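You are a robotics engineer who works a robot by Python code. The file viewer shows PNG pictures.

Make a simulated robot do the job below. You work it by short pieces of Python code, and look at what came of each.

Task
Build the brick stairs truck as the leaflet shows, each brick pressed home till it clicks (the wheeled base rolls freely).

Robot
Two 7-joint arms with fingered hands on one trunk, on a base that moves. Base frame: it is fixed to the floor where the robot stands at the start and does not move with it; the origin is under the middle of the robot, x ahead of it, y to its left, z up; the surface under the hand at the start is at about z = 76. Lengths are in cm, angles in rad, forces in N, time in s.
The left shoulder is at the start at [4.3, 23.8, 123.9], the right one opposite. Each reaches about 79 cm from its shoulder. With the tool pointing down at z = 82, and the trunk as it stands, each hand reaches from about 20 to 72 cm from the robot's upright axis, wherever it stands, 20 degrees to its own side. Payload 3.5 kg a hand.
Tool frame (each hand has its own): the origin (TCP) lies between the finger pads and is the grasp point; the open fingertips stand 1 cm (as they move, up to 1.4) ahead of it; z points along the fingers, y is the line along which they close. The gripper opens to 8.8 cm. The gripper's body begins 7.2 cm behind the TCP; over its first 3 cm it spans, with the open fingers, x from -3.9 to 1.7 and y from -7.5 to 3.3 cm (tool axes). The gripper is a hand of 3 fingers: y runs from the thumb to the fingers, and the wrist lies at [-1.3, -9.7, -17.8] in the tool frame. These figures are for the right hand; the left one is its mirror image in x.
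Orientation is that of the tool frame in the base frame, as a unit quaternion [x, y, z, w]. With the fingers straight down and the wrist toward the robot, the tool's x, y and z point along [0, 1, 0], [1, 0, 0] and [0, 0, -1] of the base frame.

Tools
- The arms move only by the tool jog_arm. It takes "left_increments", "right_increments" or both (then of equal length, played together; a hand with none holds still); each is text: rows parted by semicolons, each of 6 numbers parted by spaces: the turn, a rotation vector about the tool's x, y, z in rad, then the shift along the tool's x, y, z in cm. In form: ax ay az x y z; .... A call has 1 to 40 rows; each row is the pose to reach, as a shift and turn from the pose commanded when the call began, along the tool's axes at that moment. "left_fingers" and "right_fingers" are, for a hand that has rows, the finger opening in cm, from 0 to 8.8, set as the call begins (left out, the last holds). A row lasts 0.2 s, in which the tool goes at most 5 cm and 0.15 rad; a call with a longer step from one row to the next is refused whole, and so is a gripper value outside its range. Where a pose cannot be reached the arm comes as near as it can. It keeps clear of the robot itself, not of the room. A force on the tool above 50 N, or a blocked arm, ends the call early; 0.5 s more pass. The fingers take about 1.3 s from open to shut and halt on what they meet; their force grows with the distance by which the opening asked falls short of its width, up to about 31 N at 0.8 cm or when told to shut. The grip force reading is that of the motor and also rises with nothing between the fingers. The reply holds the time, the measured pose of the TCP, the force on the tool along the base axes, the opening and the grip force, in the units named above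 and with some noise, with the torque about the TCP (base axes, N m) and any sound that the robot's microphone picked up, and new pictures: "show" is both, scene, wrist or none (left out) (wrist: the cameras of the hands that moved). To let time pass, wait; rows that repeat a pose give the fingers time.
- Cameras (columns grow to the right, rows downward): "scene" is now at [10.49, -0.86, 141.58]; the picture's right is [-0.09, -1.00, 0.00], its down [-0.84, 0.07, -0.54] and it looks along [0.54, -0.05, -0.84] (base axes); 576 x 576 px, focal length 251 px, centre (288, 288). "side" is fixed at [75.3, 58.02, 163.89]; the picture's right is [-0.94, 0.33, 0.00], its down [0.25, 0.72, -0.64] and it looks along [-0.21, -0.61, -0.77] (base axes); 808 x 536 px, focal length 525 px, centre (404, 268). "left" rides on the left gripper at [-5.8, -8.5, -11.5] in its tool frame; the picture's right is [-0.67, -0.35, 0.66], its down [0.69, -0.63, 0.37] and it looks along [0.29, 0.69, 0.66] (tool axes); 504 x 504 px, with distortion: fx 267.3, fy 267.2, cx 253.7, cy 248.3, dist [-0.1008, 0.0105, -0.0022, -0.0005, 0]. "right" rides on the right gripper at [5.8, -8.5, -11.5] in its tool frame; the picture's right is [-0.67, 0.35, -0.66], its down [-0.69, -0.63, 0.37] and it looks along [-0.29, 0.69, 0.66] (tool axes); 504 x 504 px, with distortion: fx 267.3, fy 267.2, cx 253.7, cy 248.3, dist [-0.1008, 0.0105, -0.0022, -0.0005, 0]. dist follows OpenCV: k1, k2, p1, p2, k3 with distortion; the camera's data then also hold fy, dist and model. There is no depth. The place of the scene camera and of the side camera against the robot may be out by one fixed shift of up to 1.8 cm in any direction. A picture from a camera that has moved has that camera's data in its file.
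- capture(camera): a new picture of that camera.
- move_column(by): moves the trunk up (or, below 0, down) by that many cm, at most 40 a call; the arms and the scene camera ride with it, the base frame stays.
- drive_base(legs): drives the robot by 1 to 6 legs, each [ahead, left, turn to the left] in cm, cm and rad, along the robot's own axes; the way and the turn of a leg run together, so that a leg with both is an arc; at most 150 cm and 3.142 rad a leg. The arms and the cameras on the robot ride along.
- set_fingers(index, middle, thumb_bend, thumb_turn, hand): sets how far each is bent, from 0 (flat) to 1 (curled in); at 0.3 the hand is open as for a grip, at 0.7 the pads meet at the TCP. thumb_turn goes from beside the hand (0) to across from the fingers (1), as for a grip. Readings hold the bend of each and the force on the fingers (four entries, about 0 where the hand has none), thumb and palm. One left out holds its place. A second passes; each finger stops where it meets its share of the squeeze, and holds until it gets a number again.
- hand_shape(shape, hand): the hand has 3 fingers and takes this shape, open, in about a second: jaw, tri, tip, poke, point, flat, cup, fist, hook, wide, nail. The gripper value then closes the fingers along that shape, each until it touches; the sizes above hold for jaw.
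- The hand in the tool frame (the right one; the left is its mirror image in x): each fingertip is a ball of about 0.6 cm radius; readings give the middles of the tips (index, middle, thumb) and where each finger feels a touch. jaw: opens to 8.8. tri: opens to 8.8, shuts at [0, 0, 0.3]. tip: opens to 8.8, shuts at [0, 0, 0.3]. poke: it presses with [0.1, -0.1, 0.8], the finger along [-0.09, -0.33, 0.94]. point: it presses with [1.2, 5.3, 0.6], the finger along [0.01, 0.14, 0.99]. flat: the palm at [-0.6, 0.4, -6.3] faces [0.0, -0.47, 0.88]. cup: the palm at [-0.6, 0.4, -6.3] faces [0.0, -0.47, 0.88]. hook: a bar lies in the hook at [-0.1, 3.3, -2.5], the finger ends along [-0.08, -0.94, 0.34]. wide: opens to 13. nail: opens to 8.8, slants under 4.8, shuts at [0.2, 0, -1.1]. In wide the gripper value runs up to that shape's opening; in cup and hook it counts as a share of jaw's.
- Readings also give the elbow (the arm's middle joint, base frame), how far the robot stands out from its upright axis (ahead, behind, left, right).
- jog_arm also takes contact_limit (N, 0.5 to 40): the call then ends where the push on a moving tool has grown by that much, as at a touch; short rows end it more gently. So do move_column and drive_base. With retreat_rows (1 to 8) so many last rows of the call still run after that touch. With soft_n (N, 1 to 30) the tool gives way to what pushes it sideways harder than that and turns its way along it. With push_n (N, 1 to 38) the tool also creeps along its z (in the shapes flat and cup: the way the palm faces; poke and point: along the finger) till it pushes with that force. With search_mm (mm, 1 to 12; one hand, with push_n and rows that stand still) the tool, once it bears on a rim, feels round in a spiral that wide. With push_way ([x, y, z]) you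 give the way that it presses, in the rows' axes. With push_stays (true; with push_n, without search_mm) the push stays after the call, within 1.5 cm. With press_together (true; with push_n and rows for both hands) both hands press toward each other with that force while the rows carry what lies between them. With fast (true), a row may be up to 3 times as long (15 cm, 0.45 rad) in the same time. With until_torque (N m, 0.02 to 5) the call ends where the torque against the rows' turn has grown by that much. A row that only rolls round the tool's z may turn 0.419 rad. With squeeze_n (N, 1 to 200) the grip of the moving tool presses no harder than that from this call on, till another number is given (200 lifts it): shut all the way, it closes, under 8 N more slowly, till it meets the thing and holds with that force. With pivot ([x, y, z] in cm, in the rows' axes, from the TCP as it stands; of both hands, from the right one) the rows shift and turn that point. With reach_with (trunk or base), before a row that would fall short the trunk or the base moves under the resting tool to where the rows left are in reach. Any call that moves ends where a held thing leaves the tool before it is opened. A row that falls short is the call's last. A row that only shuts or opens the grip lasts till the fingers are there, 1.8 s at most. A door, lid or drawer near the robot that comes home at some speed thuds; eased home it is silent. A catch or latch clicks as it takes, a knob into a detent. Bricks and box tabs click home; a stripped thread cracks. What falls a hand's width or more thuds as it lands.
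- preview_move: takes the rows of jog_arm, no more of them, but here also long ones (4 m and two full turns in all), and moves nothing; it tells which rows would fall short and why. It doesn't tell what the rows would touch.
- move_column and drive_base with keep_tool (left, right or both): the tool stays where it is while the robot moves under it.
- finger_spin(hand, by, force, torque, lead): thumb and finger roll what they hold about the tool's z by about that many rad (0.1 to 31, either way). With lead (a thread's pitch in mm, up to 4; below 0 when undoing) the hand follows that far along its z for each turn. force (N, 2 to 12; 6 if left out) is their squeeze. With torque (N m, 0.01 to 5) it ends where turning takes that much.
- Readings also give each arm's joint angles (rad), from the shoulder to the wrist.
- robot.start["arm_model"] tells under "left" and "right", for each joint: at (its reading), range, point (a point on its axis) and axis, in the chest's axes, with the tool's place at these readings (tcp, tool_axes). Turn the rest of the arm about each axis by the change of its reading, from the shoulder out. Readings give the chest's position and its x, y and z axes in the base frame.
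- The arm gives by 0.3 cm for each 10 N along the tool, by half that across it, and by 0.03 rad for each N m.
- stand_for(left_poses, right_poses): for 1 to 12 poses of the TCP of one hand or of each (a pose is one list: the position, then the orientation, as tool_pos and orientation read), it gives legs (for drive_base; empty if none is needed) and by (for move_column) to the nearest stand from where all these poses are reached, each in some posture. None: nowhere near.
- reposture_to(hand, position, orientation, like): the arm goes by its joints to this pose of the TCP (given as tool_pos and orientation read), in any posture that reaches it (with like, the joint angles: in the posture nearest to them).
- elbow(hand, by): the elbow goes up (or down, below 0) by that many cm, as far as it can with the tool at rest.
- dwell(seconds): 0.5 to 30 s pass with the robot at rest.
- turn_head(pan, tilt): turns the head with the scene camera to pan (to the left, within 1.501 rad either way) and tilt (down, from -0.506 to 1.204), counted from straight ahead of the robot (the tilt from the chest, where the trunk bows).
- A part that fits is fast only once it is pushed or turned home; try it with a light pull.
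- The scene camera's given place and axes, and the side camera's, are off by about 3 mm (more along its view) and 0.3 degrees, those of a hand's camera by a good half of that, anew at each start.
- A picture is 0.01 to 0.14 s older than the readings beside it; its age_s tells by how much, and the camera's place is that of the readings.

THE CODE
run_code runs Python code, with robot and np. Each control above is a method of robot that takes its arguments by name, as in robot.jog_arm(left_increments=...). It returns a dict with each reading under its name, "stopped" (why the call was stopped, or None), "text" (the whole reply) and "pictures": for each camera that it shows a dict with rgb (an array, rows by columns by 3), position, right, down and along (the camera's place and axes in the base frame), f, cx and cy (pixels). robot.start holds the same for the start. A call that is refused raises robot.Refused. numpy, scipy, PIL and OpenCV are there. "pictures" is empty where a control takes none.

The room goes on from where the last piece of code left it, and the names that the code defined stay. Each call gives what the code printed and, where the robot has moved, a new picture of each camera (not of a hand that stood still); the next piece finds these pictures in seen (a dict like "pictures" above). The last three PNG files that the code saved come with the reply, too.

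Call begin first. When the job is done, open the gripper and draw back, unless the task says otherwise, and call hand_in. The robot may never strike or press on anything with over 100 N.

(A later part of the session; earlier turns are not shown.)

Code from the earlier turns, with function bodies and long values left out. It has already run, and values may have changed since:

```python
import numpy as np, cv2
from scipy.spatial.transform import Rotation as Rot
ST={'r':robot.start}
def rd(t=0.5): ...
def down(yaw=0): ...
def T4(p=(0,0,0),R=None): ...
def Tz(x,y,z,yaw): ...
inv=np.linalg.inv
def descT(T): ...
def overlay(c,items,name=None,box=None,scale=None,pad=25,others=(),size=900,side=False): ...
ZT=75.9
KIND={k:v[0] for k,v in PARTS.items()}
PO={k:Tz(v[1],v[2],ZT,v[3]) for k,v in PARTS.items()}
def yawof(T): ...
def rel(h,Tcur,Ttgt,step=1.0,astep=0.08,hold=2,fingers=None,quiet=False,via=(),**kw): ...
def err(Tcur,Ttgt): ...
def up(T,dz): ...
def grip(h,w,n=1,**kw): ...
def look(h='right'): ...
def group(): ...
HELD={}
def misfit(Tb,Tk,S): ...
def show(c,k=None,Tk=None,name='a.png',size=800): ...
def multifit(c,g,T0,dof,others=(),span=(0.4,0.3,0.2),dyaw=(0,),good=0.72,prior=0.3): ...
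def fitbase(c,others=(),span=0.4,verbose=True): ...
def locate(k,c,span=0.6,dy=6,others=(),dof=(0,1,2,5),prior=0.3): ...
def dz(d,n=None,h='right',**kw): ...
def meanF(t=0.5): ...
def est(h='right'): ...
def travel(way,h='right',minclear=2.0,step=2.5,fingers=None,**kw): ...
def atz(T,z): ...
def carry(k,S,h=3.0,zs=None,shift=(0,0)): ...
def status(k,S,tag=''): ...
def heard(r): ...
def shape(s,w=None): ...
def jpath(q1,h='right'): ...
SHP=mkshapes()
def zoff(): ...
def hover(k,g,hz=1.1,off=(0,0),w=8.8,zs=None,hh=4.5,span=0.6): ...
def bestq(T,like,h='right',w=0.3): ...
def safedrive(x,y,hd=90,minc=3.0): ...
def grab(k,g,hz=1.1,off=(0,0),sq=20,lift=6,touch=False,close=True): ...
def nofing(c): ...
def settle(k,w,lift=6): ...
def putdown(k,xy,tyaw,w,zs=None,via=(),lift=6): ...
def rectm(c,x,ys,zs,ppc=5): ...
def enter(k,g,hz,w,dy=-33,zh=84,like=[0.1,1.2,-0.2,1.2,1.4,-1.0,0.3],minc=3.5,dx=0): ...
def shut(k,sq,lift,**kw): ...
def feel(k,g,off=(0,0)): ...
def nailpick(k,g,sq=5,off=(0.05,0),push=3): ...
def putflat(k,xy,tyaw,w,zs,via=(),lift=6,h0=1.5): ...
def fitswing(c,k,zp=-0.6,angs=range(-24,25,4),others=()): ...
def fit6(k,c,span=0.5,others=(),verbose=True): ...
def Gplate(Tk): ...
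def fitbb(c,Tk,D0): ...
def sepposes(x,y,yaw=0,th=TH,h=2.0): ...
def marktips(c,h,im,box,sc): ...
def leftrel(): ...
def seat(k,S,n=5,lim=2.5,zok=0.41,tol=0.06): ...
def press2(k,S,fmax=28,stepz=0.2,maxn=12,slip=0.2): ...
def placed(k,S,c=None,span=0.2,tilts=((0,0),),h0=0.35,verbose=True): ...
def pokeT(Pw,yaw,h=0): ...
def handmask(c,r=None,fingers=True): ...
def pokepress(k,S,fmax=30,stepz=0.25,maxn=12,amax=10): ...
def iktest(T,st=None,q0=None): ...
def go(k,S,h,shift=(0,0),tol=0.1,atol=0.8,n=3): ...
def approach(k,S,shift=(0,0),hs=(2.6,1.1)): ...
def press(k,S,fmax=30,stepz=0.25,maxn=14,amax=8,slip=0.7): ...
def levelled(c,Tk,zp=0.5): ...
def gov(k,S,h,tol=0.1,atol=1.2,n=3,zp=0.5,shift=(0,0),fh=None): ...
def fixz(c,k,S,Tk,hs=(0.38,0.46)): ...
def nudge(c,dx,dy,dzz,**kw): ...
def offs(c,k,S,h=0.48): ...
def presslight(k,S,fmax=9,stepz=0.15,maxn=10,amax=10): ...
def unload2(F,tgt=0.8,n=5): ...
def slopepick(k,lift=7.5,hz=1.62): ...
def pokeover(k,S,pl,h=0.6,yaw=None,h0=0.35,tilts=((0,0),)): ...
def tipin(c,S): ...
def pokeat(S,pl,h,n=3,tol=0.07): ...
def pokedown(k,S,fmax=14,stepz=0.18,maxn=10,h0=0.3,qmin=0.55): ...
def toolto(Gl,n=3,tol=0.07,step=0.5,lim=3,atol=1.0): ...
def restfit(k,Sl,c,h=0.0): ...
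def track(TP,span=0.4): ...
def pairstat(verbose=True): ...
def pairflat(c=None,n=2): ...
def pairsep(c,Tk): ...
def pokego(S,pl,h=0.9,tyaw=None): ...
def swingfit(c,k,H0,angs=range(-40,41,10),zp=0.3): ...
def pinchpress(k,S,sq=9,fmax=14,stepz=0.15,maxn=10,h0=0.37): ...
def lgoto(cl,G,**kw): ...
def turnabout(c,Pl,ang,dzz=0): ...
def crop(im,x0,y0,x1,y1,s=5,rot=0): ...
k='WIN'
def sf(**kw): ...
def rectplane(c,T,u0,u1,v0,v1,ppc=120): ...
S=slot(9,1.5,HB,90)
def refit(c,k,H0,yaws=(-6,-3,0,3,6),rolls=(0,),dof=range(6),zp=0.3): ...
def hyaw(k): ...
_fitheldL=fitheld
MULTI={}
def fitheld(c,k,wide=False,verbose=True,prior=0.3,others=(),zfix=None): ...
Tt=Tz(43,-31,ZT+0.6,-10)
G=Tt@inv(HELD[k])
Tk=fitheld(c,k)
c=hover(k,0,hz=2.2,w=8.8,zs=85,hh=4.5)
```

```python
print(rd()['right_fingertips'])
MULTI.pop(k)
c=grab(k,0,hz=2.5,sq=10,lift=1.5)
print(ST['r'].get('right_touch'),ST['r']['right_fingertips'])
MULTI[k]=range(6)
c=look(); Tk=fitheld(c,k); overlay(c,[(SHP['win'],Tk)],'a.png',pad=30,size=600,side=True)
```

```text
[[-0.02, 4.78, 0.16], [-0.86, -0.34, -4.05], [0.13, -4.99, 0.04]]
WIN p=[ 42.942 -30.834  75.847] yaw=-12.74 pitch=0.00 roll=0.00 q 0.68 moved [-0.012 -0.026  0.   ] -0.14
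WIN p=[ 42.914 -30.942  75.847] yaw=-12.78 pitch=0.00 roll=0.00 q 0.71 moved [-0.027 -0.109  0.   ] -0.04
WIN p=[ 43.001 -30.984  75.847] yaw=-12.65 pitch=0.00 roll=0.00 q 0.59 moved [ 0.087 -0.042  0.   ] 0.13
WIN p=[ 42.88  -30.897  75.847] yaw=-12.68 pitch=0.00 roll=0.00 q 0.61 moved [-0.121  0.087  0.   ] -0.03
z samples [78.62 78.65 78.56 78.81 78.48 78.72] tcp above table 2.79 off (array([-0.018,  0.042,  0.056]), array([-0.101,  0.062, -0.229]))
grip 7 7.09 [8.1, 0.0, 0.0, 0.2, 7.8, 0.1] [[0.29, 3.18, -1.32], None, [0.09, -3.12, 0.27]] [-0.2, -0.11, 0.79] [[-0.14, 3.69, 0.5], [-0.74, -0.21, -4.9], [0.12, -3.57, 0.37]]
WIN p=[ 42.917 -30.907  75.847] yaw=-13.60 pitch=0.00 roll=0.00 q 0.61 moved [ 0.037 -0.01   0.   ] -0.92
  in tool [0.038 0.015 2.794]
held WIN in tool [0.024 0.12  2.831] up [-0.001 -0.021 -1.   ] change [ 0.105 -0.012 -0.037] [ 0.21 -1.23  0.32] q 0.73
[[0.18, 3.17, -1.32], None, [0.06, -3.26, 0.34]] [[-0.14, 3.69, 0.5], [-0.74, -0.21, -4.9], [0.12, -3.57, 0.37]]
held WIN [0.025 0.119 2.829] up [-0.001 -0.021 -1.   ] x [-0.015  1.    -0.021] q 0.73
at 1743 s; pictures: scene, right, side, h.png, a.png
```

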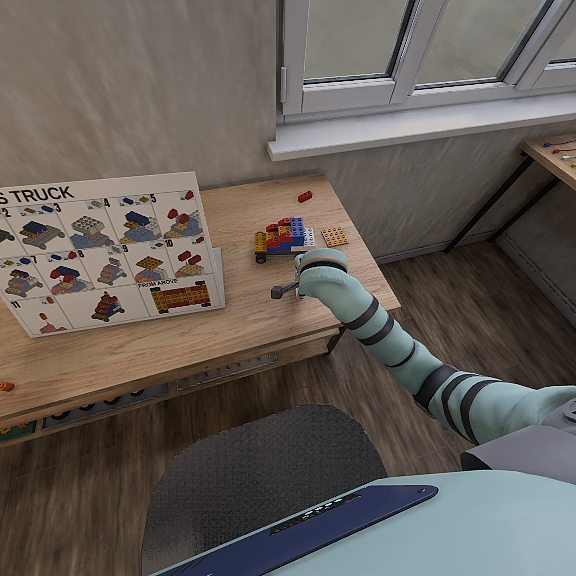

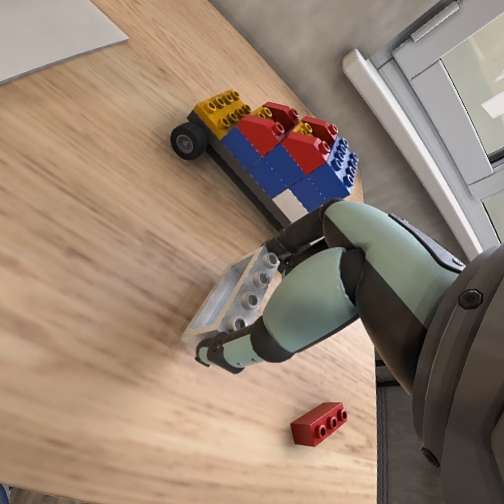

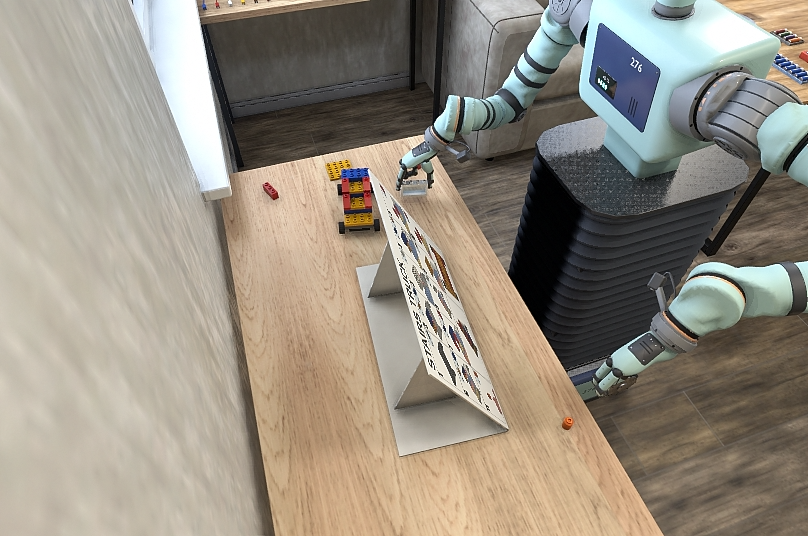

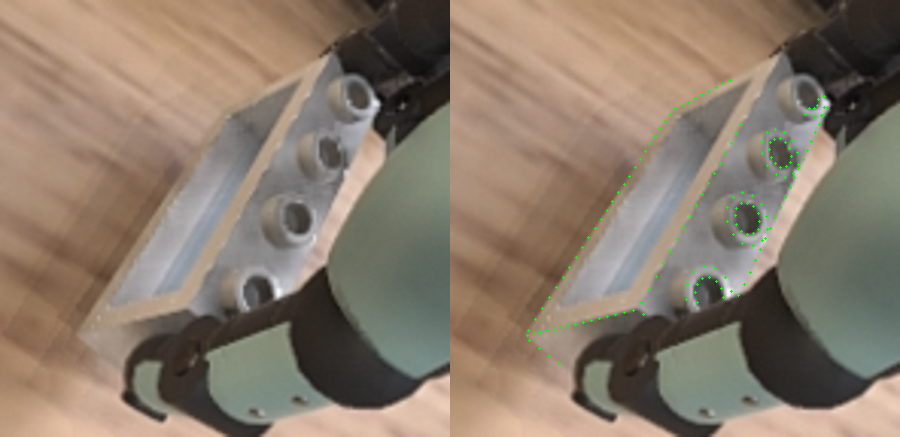

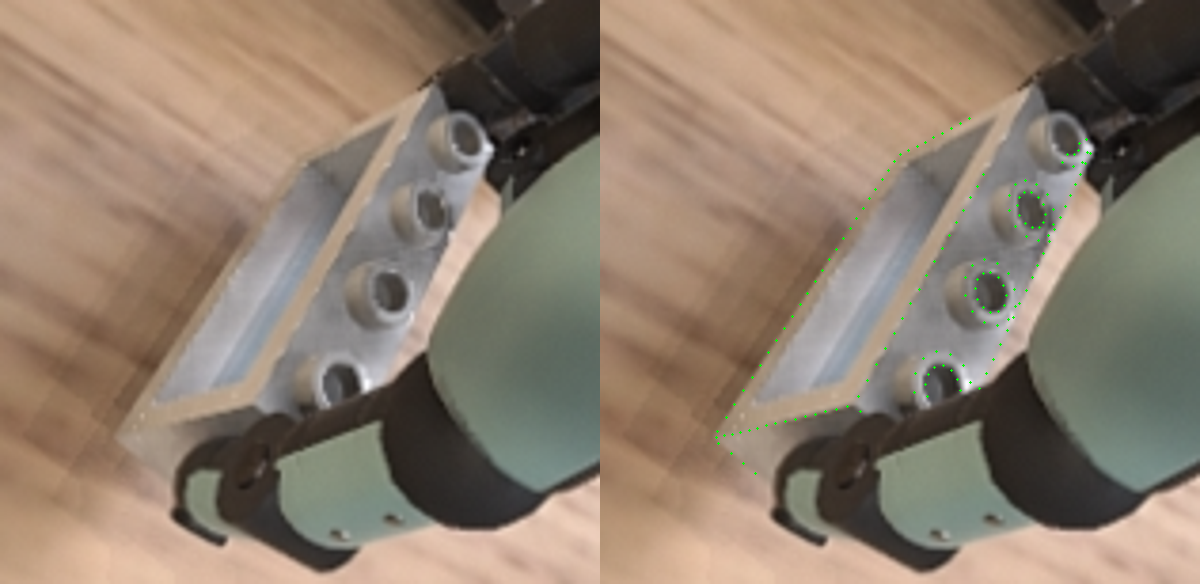

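```python
dz(-3,3)
carry(k,S,2.0,zs=90,shift=(0.3,0))
c=look(); Tk=fitheld(c,k); Tb=fitbase(c,[(SHP[KIND[k]],Tk)]); print(misfit(Tb,Tk,S),ST['r'].get('right_touch')); show(c,k,Tk)
overlay(c,[(SHP['win'],Tk)],'h.png',pad=25,size=600,side=True)
```

```text
path: leaflet 15.5 wall 28.9 table 13.2 ikerr 0.00 q [ 0.63  0.3  -0.05  1.69  0.7  -1.91  1.04]
travel -> [55.42, -38.35, 85.87] F [0.0, -0.2, 0.0] q [ 0.65  0.44 -0.19  1.7   0.82 -1.9   1.19] clear [15.3, 18.0, 28.6, 14.5] 
held WIN [0.023 0.162 2.866] up [-0.005 -0.027 -1.   ] x [ 0.004  1.    -0.027] q 0.72
base p=[ 56.93  -31.435  78.956] yaw=-103.31 pitch=0.00 roll=0.00 q 0.69 moved [-0.012 -0.231 -0.096]
  misfit [0.009 0.207 2.11 ] [0.33 0.15 1.1 ]
held WIN [0.024 0.161 2.863] up [-0.005 -0.027 -1.   ] x [ 0.004  1.    -0.027] q 0.72
base p=[ 56.93  -31.435  78.957] yaw=-103.31 pitch=0.00 roll=0.00 q 0.69 moved [-0.     0.     0.001]
(array([0.008, 0.207, 2.111]), array([0.326, 0.147, 1.098])) [[0.25, 3.2, -1.25], None, [0.04, -3.22, 0.22]]
at 1747 s; pictures: scene, right, side, a.png, h.png
```

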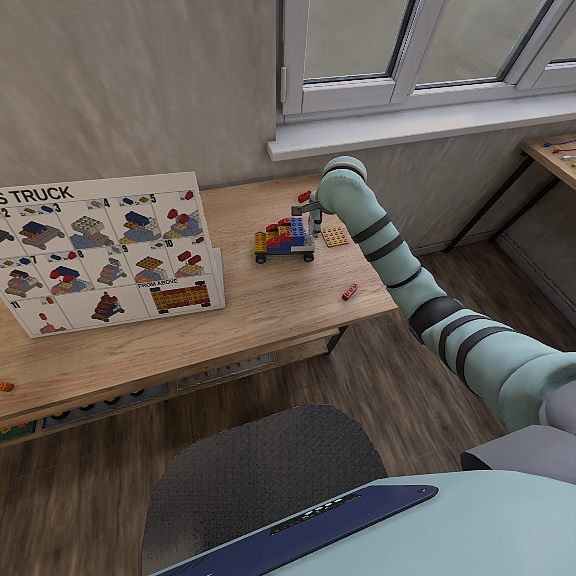

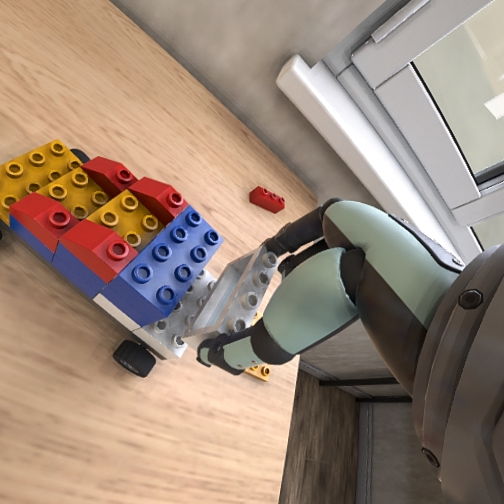

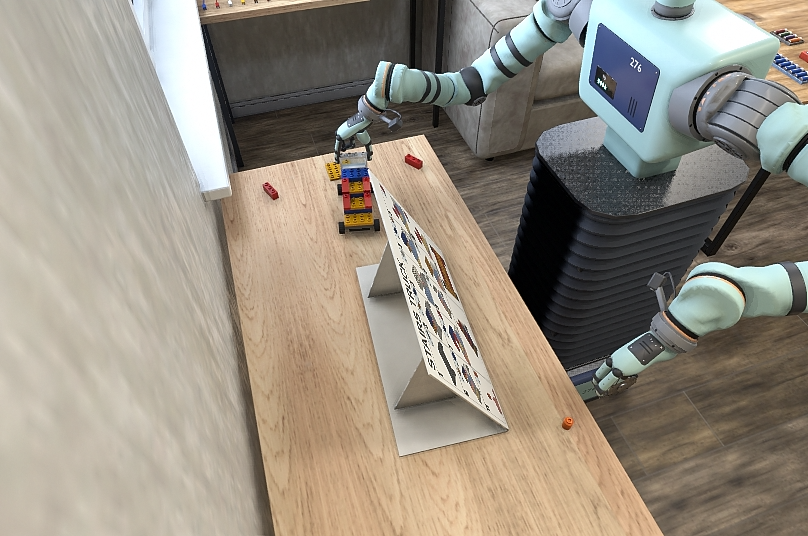

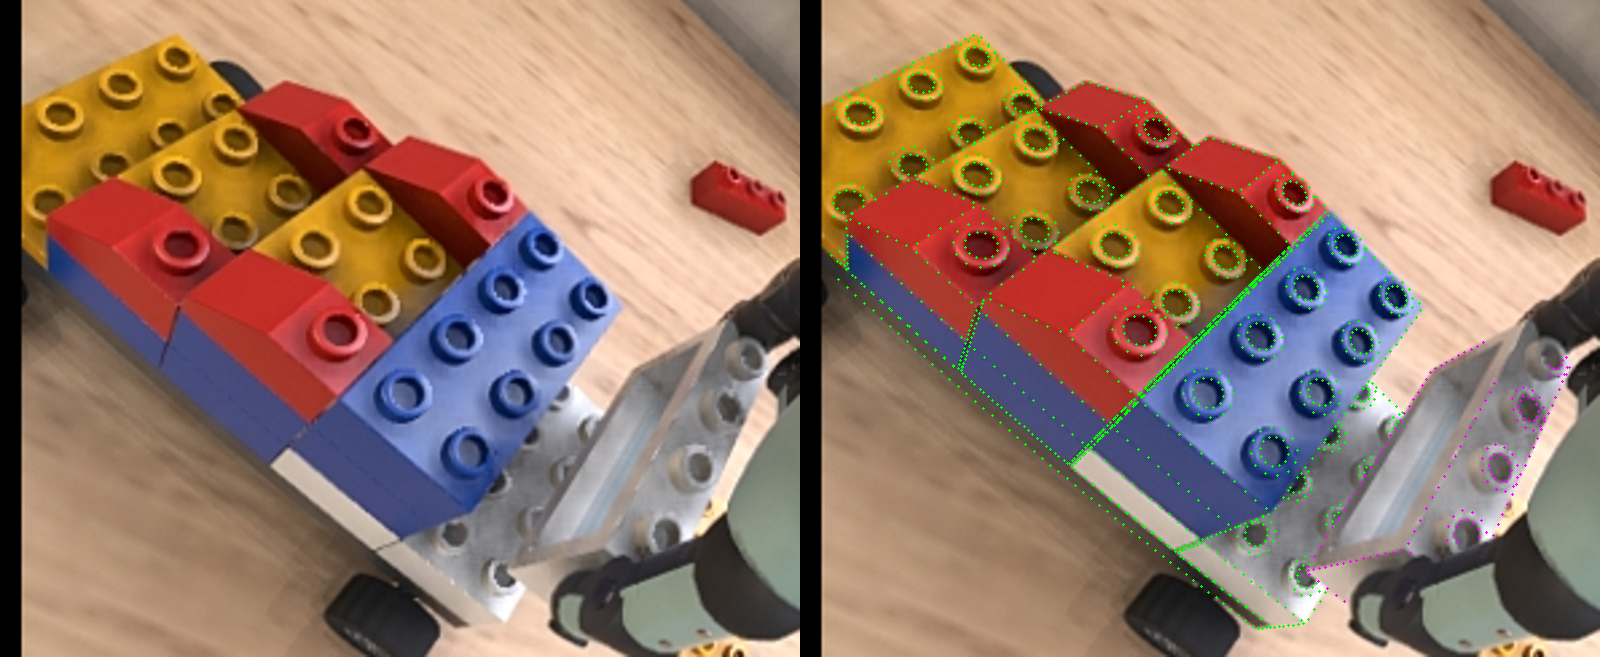

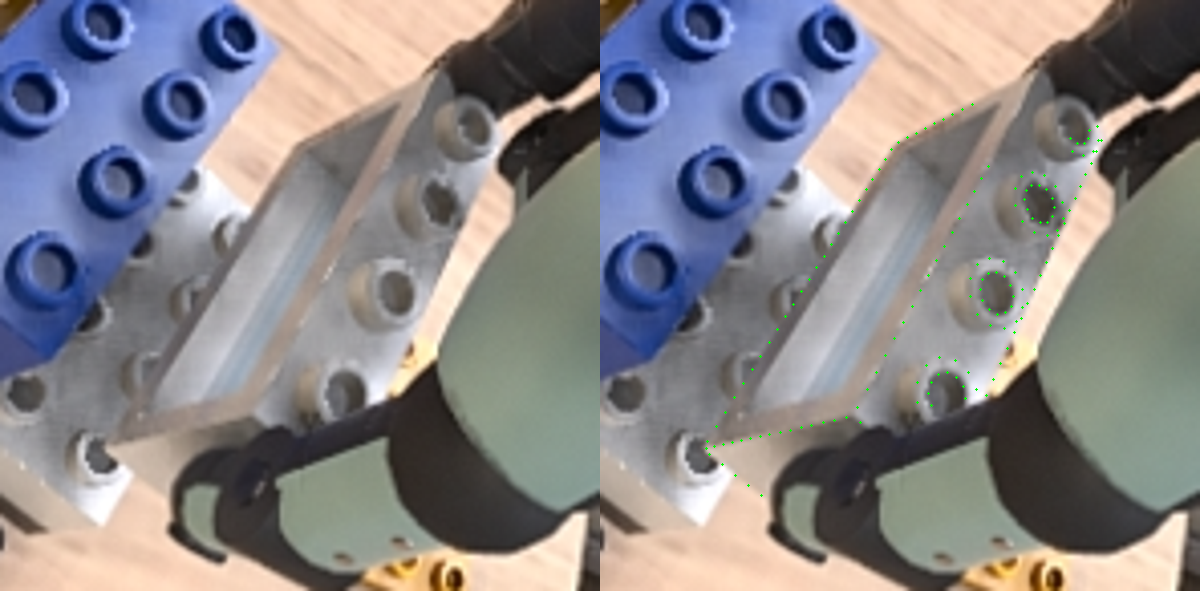

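```python
c,Tk,Tb=go(k,S,1.2,tol=0.12,atol=0.8,n=2)
c,Tk,Tb=go(k,S,0.68,tol=0.05,atol=0.8,n=4)
r=dz(0.5,8,contact_limit=1.8); F=meanF(); c,Tk,dp,da=status(k,S)
overlay(c,[(SHP['win'],Tk)],'a.png',pad=25,size=750,side=True)
```

```text
go [0.007 0.204 2.114] [0.31 0.14 1.11] q 0.72 0.69
  go [ 0.05  -0.01   1.267] [ 0.27 -0.14  0.4 ] q 0.70 0.67
  go [ 0.049 -0.013  1.269] [ 0.26 -0.15  0.37] q 0.69 0.67
  go [-0.024 -0.078  0.651] [-0.21  0.28 -0.18] q 0.74 0.66
  go [0.009 0.046 0.622] [-0.07 -0.12 -0.13] q 0.76 0.68
  >> ["stopped in row 7 (right hand): the force on the tool changed by as much as was asked; the commanded pose now lies on the row's line, as far along as the tool got"]
  F [0.57, 0.17, 1.11] M [0.03, 0.0, 0.02] fingers [8.4, 0.0, 0.0, 0.1, 7.5, 0.0] 
    misfit [-0.05  -0.026  0.386] [ 0.1   0.03 -0.15] held [0.027 0.167 2.812] q 0.74 0.63
at 1753 s; pictures: scene, right, side, a.png
```

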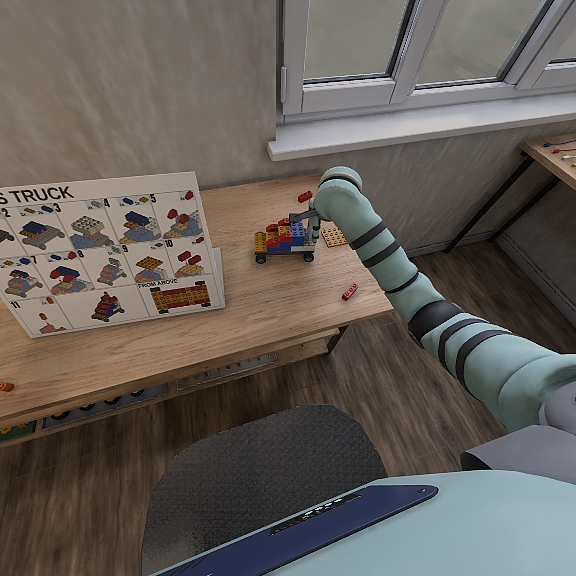

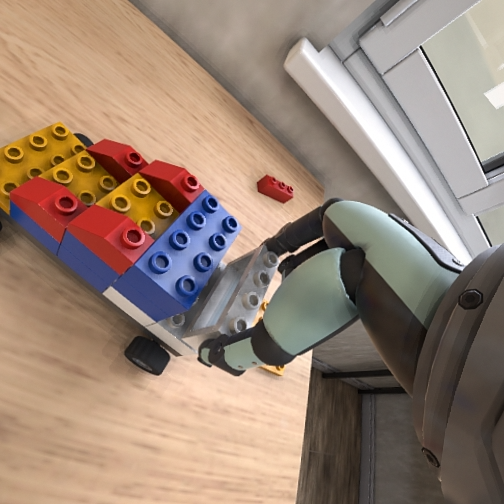

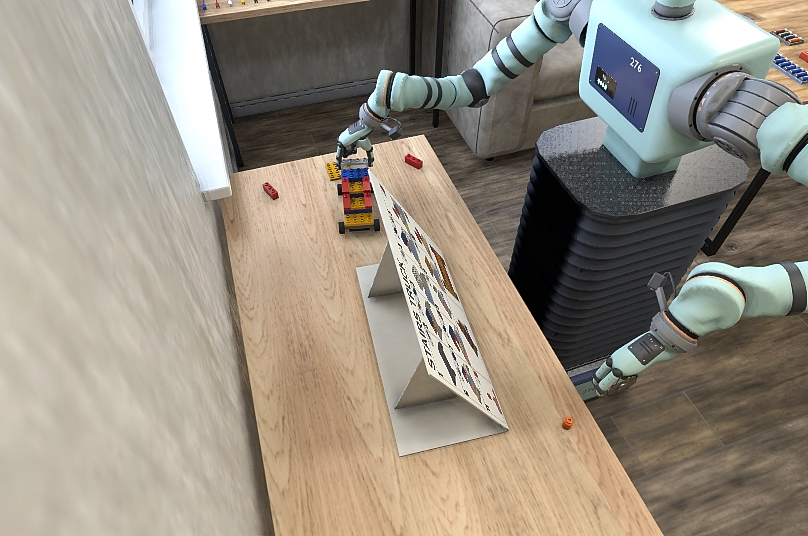

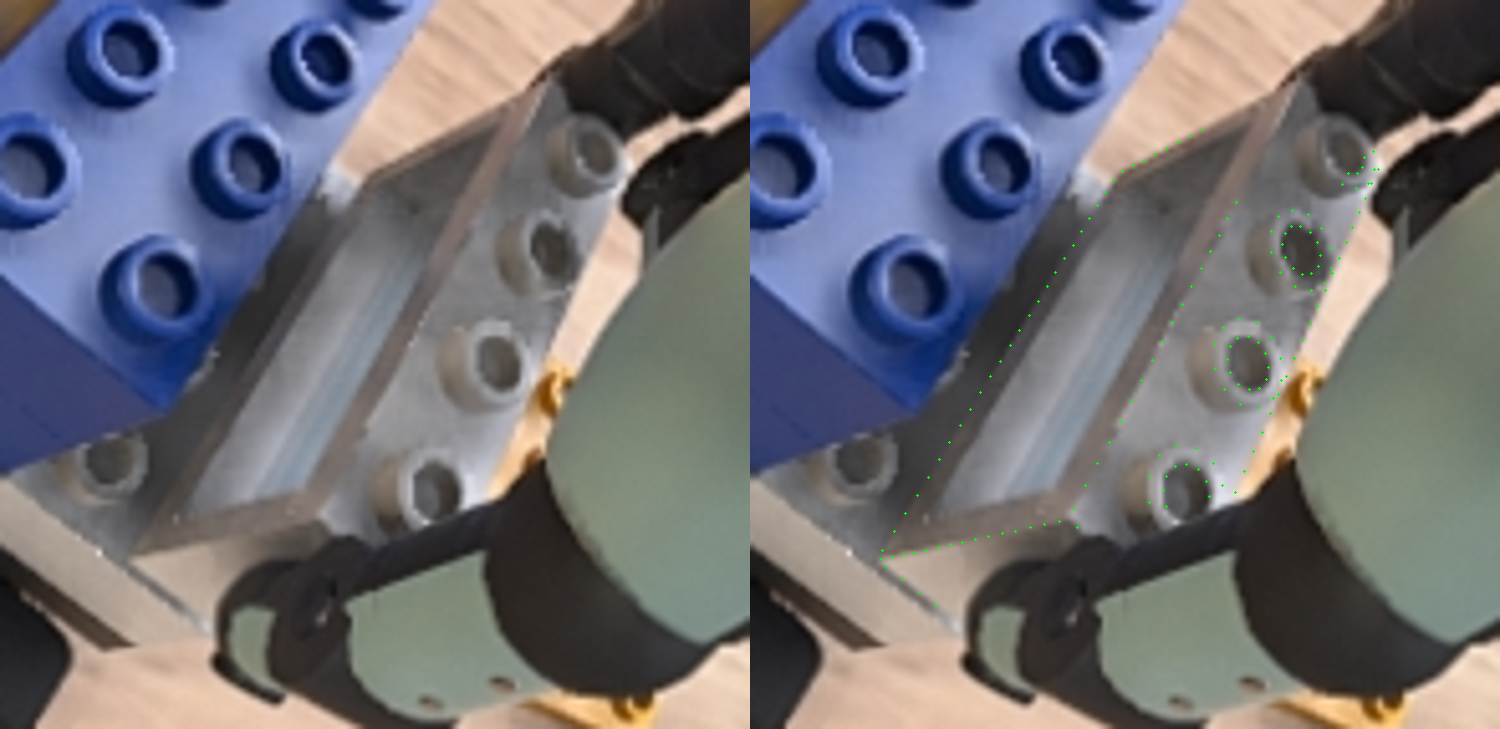

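```python
def base6(c,others=()):
    T,q=multifit(c,group(),PO['base'],range(6),others,span=(0.1,0.1,0.1)); e=Rot.from_matrix(T[:3,:3]).as_euler('ZYX',degrees=True); return T,q,e
def press3(k,S,fmax,stepz=0.15,maxn=8,amax=4,pmax=1.5):
    ok=False
    for i in range(maxn):
        r=dz(stepz,2); ok|=heard(r); F=meanF(); ok|=heard(ST['r']); c,Tk,dp,da=status(k,S)
        T,q,e=base6(c,[(SHP[KIND[k]],Tk)]); print('      truck ypr',e.round(1),'q %.2f'%q,T[:3,3],ST['r'].get('right_touch'))
        if ok or F[2]>fmax or np.abs(da).max()>amax or abs(e[1])>pmax or ST['qk']<0.5: break
    return ok,F,c,Tk
r=grip('right',0,2,squeeze_n=16)
c,Tk,dp,da=status(k,S); print(base6(c,[(SHP[KIND[k]],Tk)])[2])
ok,F,c,Tk=press3(k,S,fmax=7,maxn=5); show(c,k,Tk)
```

```text
misfit [-0.045 -0.021  0.392] [0.31 0.19 0.  ] held [0.042 0.221 2.764] q 0.77 0.63
[-103.396   -0.245   -0.227]
  F [-0.12, 0.12, 0.63] M [0.0, 0.04, 0.02] fingers [13.1, 0.0, 0.0, 0.0, 13.1, 0.0] 
    misfit [-0.047 -0.019  0.391] [ 0.59  0.65 -0.05] held [0.054 0.291 2.743] q 0.76 0.65
      truck ypr [-102.9   -0.2   -0.2] q 0.65 [ 56.924 -31.406  78.858] [[0.03, 3.19, 0.47], None, [0.0, -3.01, 0.29]]
  F [-1.37, 0.22, 5.09] M [0.05, 0.02, 0.0] fingers [12.6, 0.0, 0.0, 0.0, 13.9, 0.1] 
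    misfit [-0.048 -0.012  0.342] [ 0.44  1.26 -0.01] held [0.074 0.298 2.705] q 0.75 0.66
      truck ypr [-103.1   -0.2   -0.2] q 0.67 [ 56.806 -31.408  78.962] [[0.05, 3.31, 0.38], None, [-0.04, -2.97, 0.34]]
  F [-2.2, 0.05, 5.18] M [-0.01, 0.07, 0.02] fingers [12.5, 0.0, 0.0, 0.1, 14.5, 0.0] 
    misfit [-0.05  -0.014  0.345] [ 0.39  1.28 -0.07] held [0.084 0.279 2.687] q 0.77 0.66
      truck ypr [-103.1   -0.2   -0.2] q 0.69 [ 56.818 -31.363  78.965] [[0.02, 3.27, 0.42], None, [0.08, -3.01, 0.25]]
  F [-1.52, 0.63, 8.2] M [0.07, 0.01, 0.09] fingers [12.6, 0.1, 0.0, 0.0, 13.9, 0.0] 
    misfit [-0.053 -0.011  0.299] [ 0.84  3.79 -0.18] held [0.223 0.304 2.627] q 0.74 0.65
      truck ypr [-103.    -0.    -0.3] q 0.66 [ 56.979 -31.106  78.853] [[0.0, 3.39, 0.39], None, [0.14, -3.03, 0.26]]
at 1759 s; pictures: scene, right, side, a.png
```

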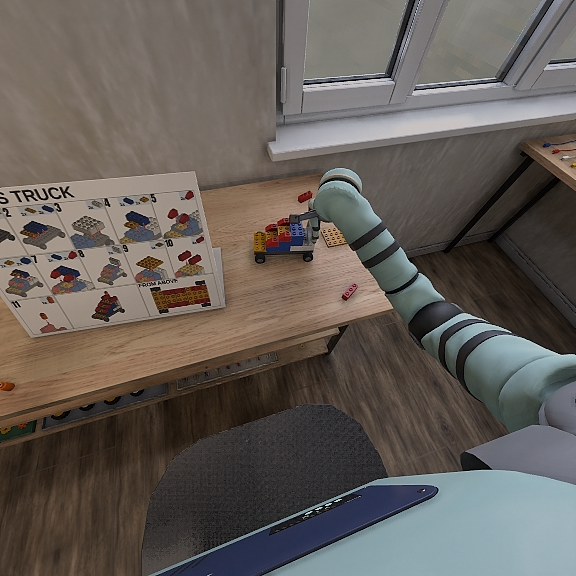

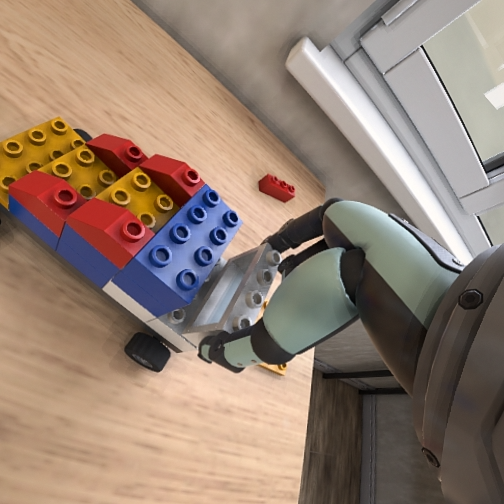

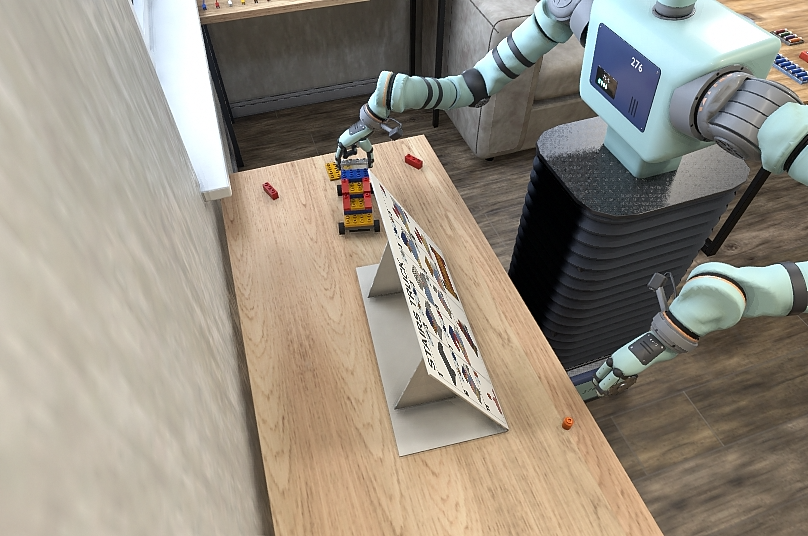

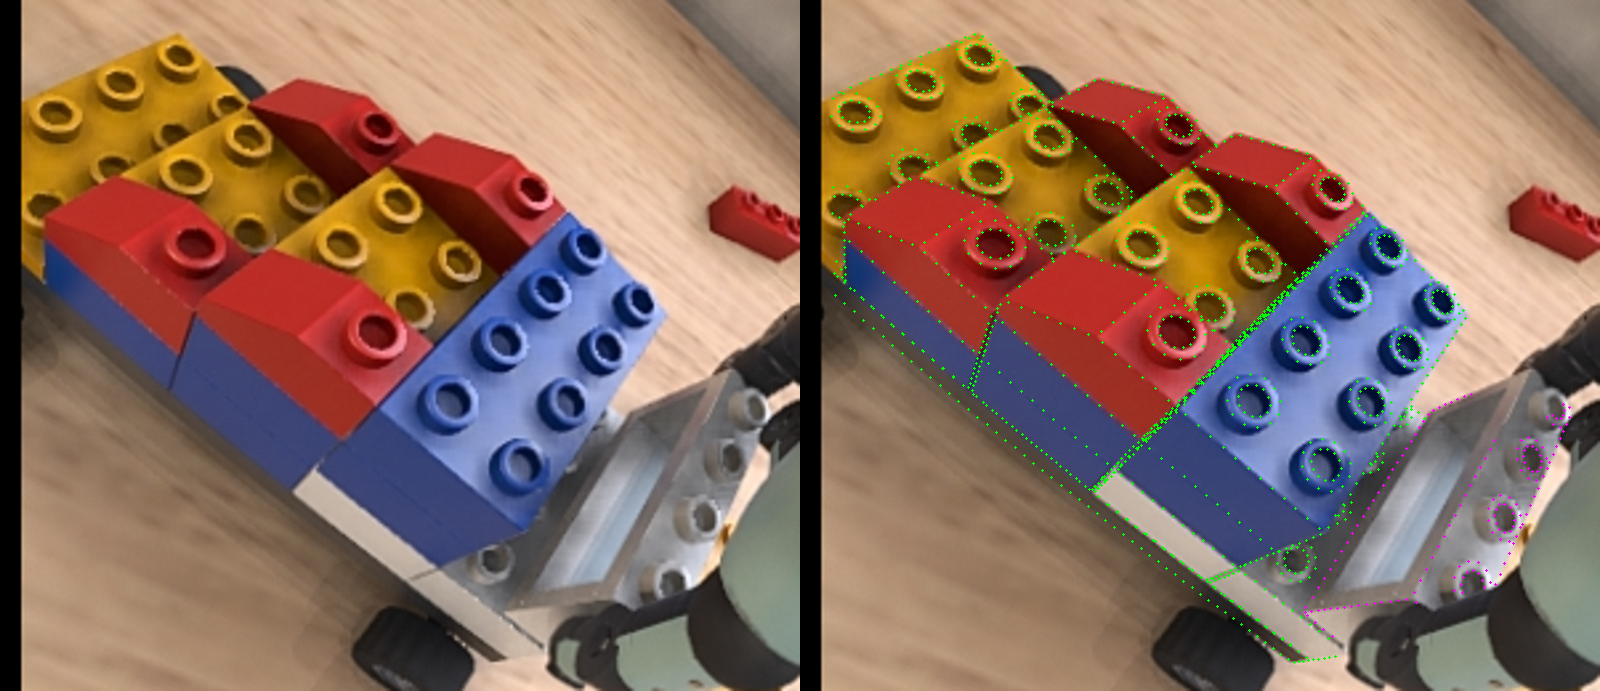

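```python
F=unload2(F,tgt=1.0,n=4); c,Tk,dp,da=status(k,S)
r=grip('right',8.6,4); F=meanF(); print(r['right_width'])
r=dz(-1,3); r=dz(-3.5,3)
c,T,dp,da=placed(k,S,h0=0.3,tilts=((0,0),(0,4))); show(c,k,T)
```

```text
F [-2.14, 0.32, 4.53] M [0.0, -0.03, 0.06] fingers [12.4, 0.1, 0.1, 0.0, 14.3, 0.0] 
  F [-1.71, 0.25, 1.07] M [0.02, 0.04, 0.07] fingers [12.3, 0.0, 0.0, 0.0, 14.1, 0.0] 
  F [-0.39, 0.4, -0.84] M [0.06, -0.01, 0.06] fingers [13.0, 0.1, 0.0, 0.1, 13.4, 0.0] 
    misfit [-0.044 -0.037  0.367] [ 1.01  3.37 -0.32] held [0.235 0.309 2.709] q 0.74 0.63
  F [-0.21, -0.22, 0.16] M [-0.04, -0.01, -0.01] fingers [0.1, 0.0, 0.0, 0.0, 0.0, 0.0] 
7.71
  placed WIN [-0.048  0.006  0.327] [1.09 3.54 0.  ] q 0.80 0.71
at 1772 s; pictures: scene, right, side, a.png
```

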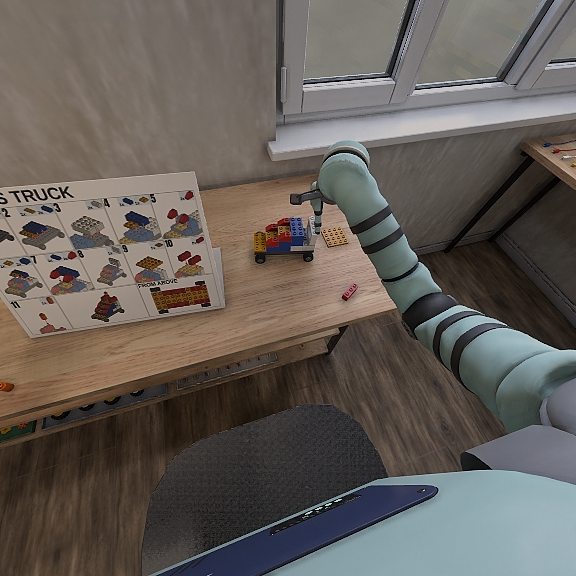

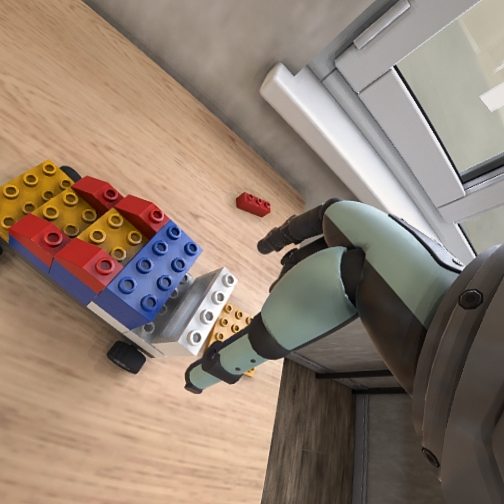

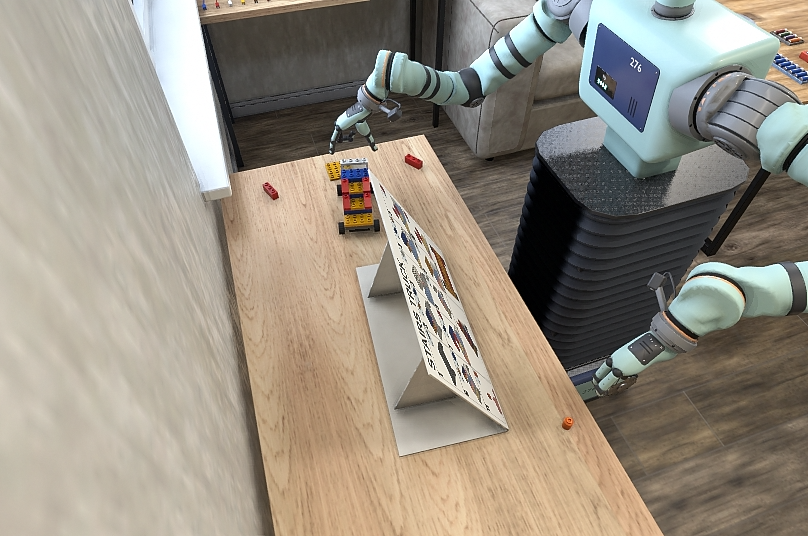

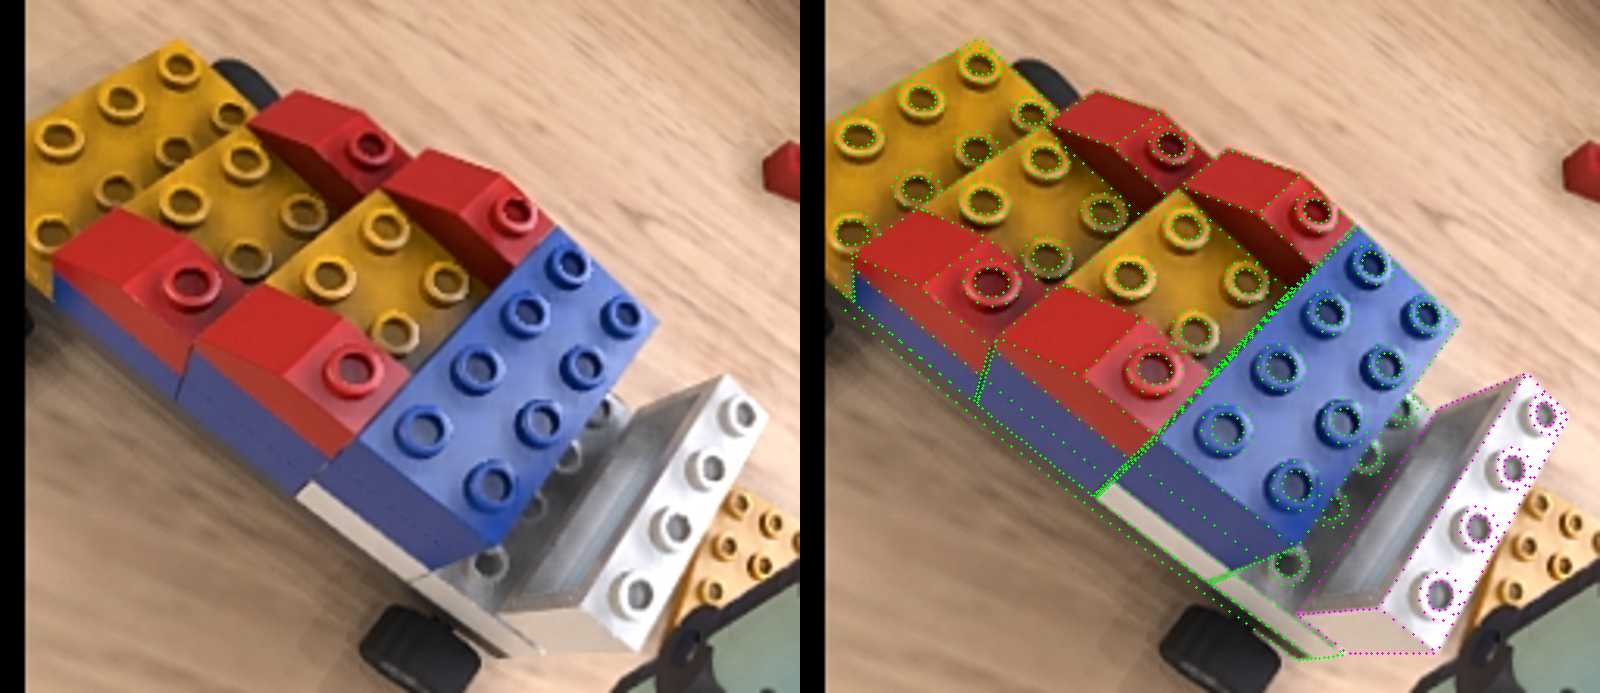

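```python
Tw=inv(PO['base'])@PO[k]; top=(Tw@T4((0,0,3.8)))[:3,3]; print(top)
Rl=T4(R=down(90))@T4(R=Rot.from_euler('x',-5,degrees=True))
Gl=T4(top)@T4(R=Rot.from_matrix(S[:3,:3]))@T4((0,0.12,0.55))@Rl
G=PO['base']@Gl; print(descT(G))
r=grip('right',2.6,2)
r=travel([atz(est(),90),atz(G,90),up(G,2.0)])
c,T,dp,da=placed(k,S,h0=0.3,tilts=((0,3.5),)); show(c,k,T)
print(err(c['tool'],PO['base']@Gl), rd()['right_fingertips'])
```

```text
[ 7.387 -0.066  6.019]
p=[ 55.292 -38.247  85.572] yaw=167.05 pitch=0.00 roll=175.00
path: leaflet 15.6 wall 28.7 table 16.2 ikerr 0.00 q [ 0.84  0.58 -0.09  1.18  1.91 -1.93 -0.51]
travel -> [55.27, -38.41, 87.56] F [-1.4, -0.5, -0.8] q [ 0.84  0.56 -0.06  1.19  1.9  -1.97 -0.49] clear [19.8, 16.0, 29.8, 18.2] 
  placed WIN [ 0.065 -0.026  0.477] [0.98 4.22 0.23] q 0.84 0.66
(array([ 0.132,  0.28 , -2.005]), array([-0.062, -0.126, -0.228])) [[0.02, 1.78, 0.38], [-0.83, -0.33, -3.92], [0.0, -1.93, 0.24]]
at 1781 s; pictures: scene, right, side, a.png
```

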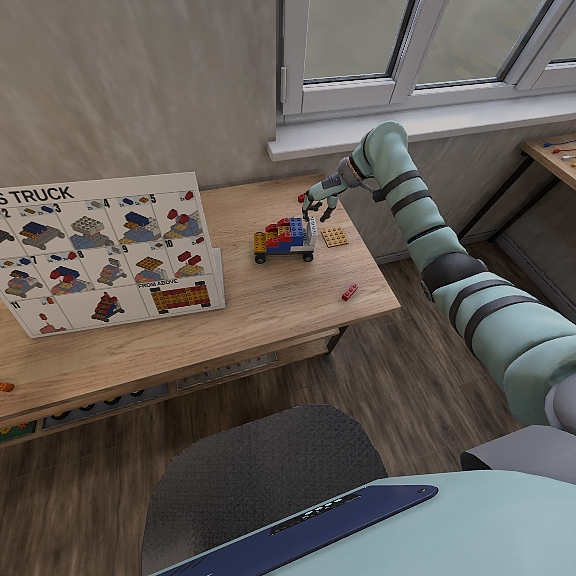

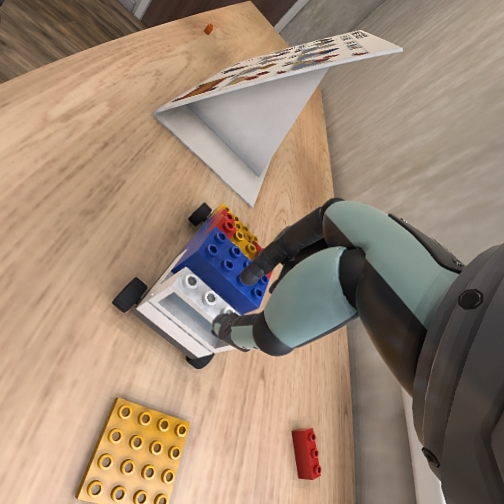

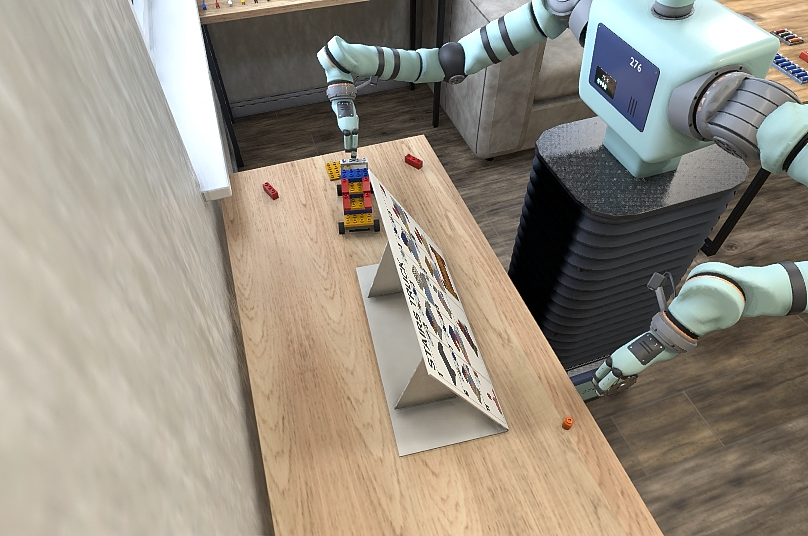

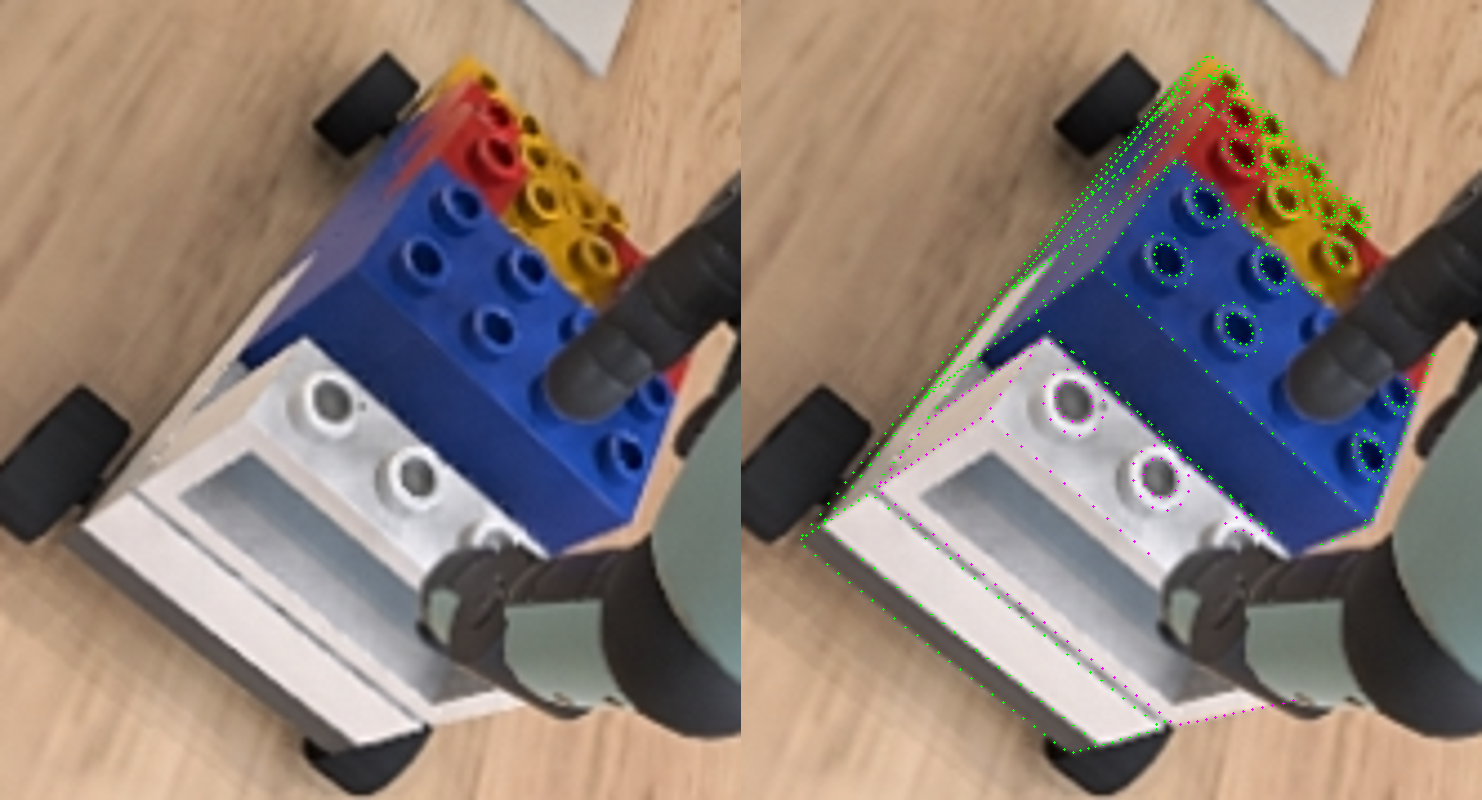

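```python
top=np.array([7.46,-0.06,6.08])
Gl=T4(top)@T4(R=Rot.from_matrix(S[:3,:3]))@T4((0,0.1,0.42))@Rl
r=grip('right',2.0,2)
c=toolto(Gl,n=3,tol=0.07)
c,T,dp,da=placed(k,S,h0=0.35,tilts=((0,3.5),)); print((inv(c['tool'])@T@T4((0,0,3.8)))[:3,3])
r=grip('right',0,6,squeeze_n=8); heard(r); F=meanF(); print(ST['r']['right_width'],ST['r'].get('right_touch'),ST['r']['right_fingertips'])
c,T,dp,da=placed(k,S,h0=0.35,tilts=((0,3.5),(0,0))); show(c,k,T)
```

```text
Traceback (most recent call last):
  File "code258", line 4, in <module>
    c=toolto(Gl,n=3,tol=0.07)
  File "code161", line 3, in toolto
    c=look(); fitbase(c,verbose=False); assert ST['qb']>0.55
                                               ^^^^^^^^^^^^^
AssertionError
at 1782 s; pictures: scene, right, side
```

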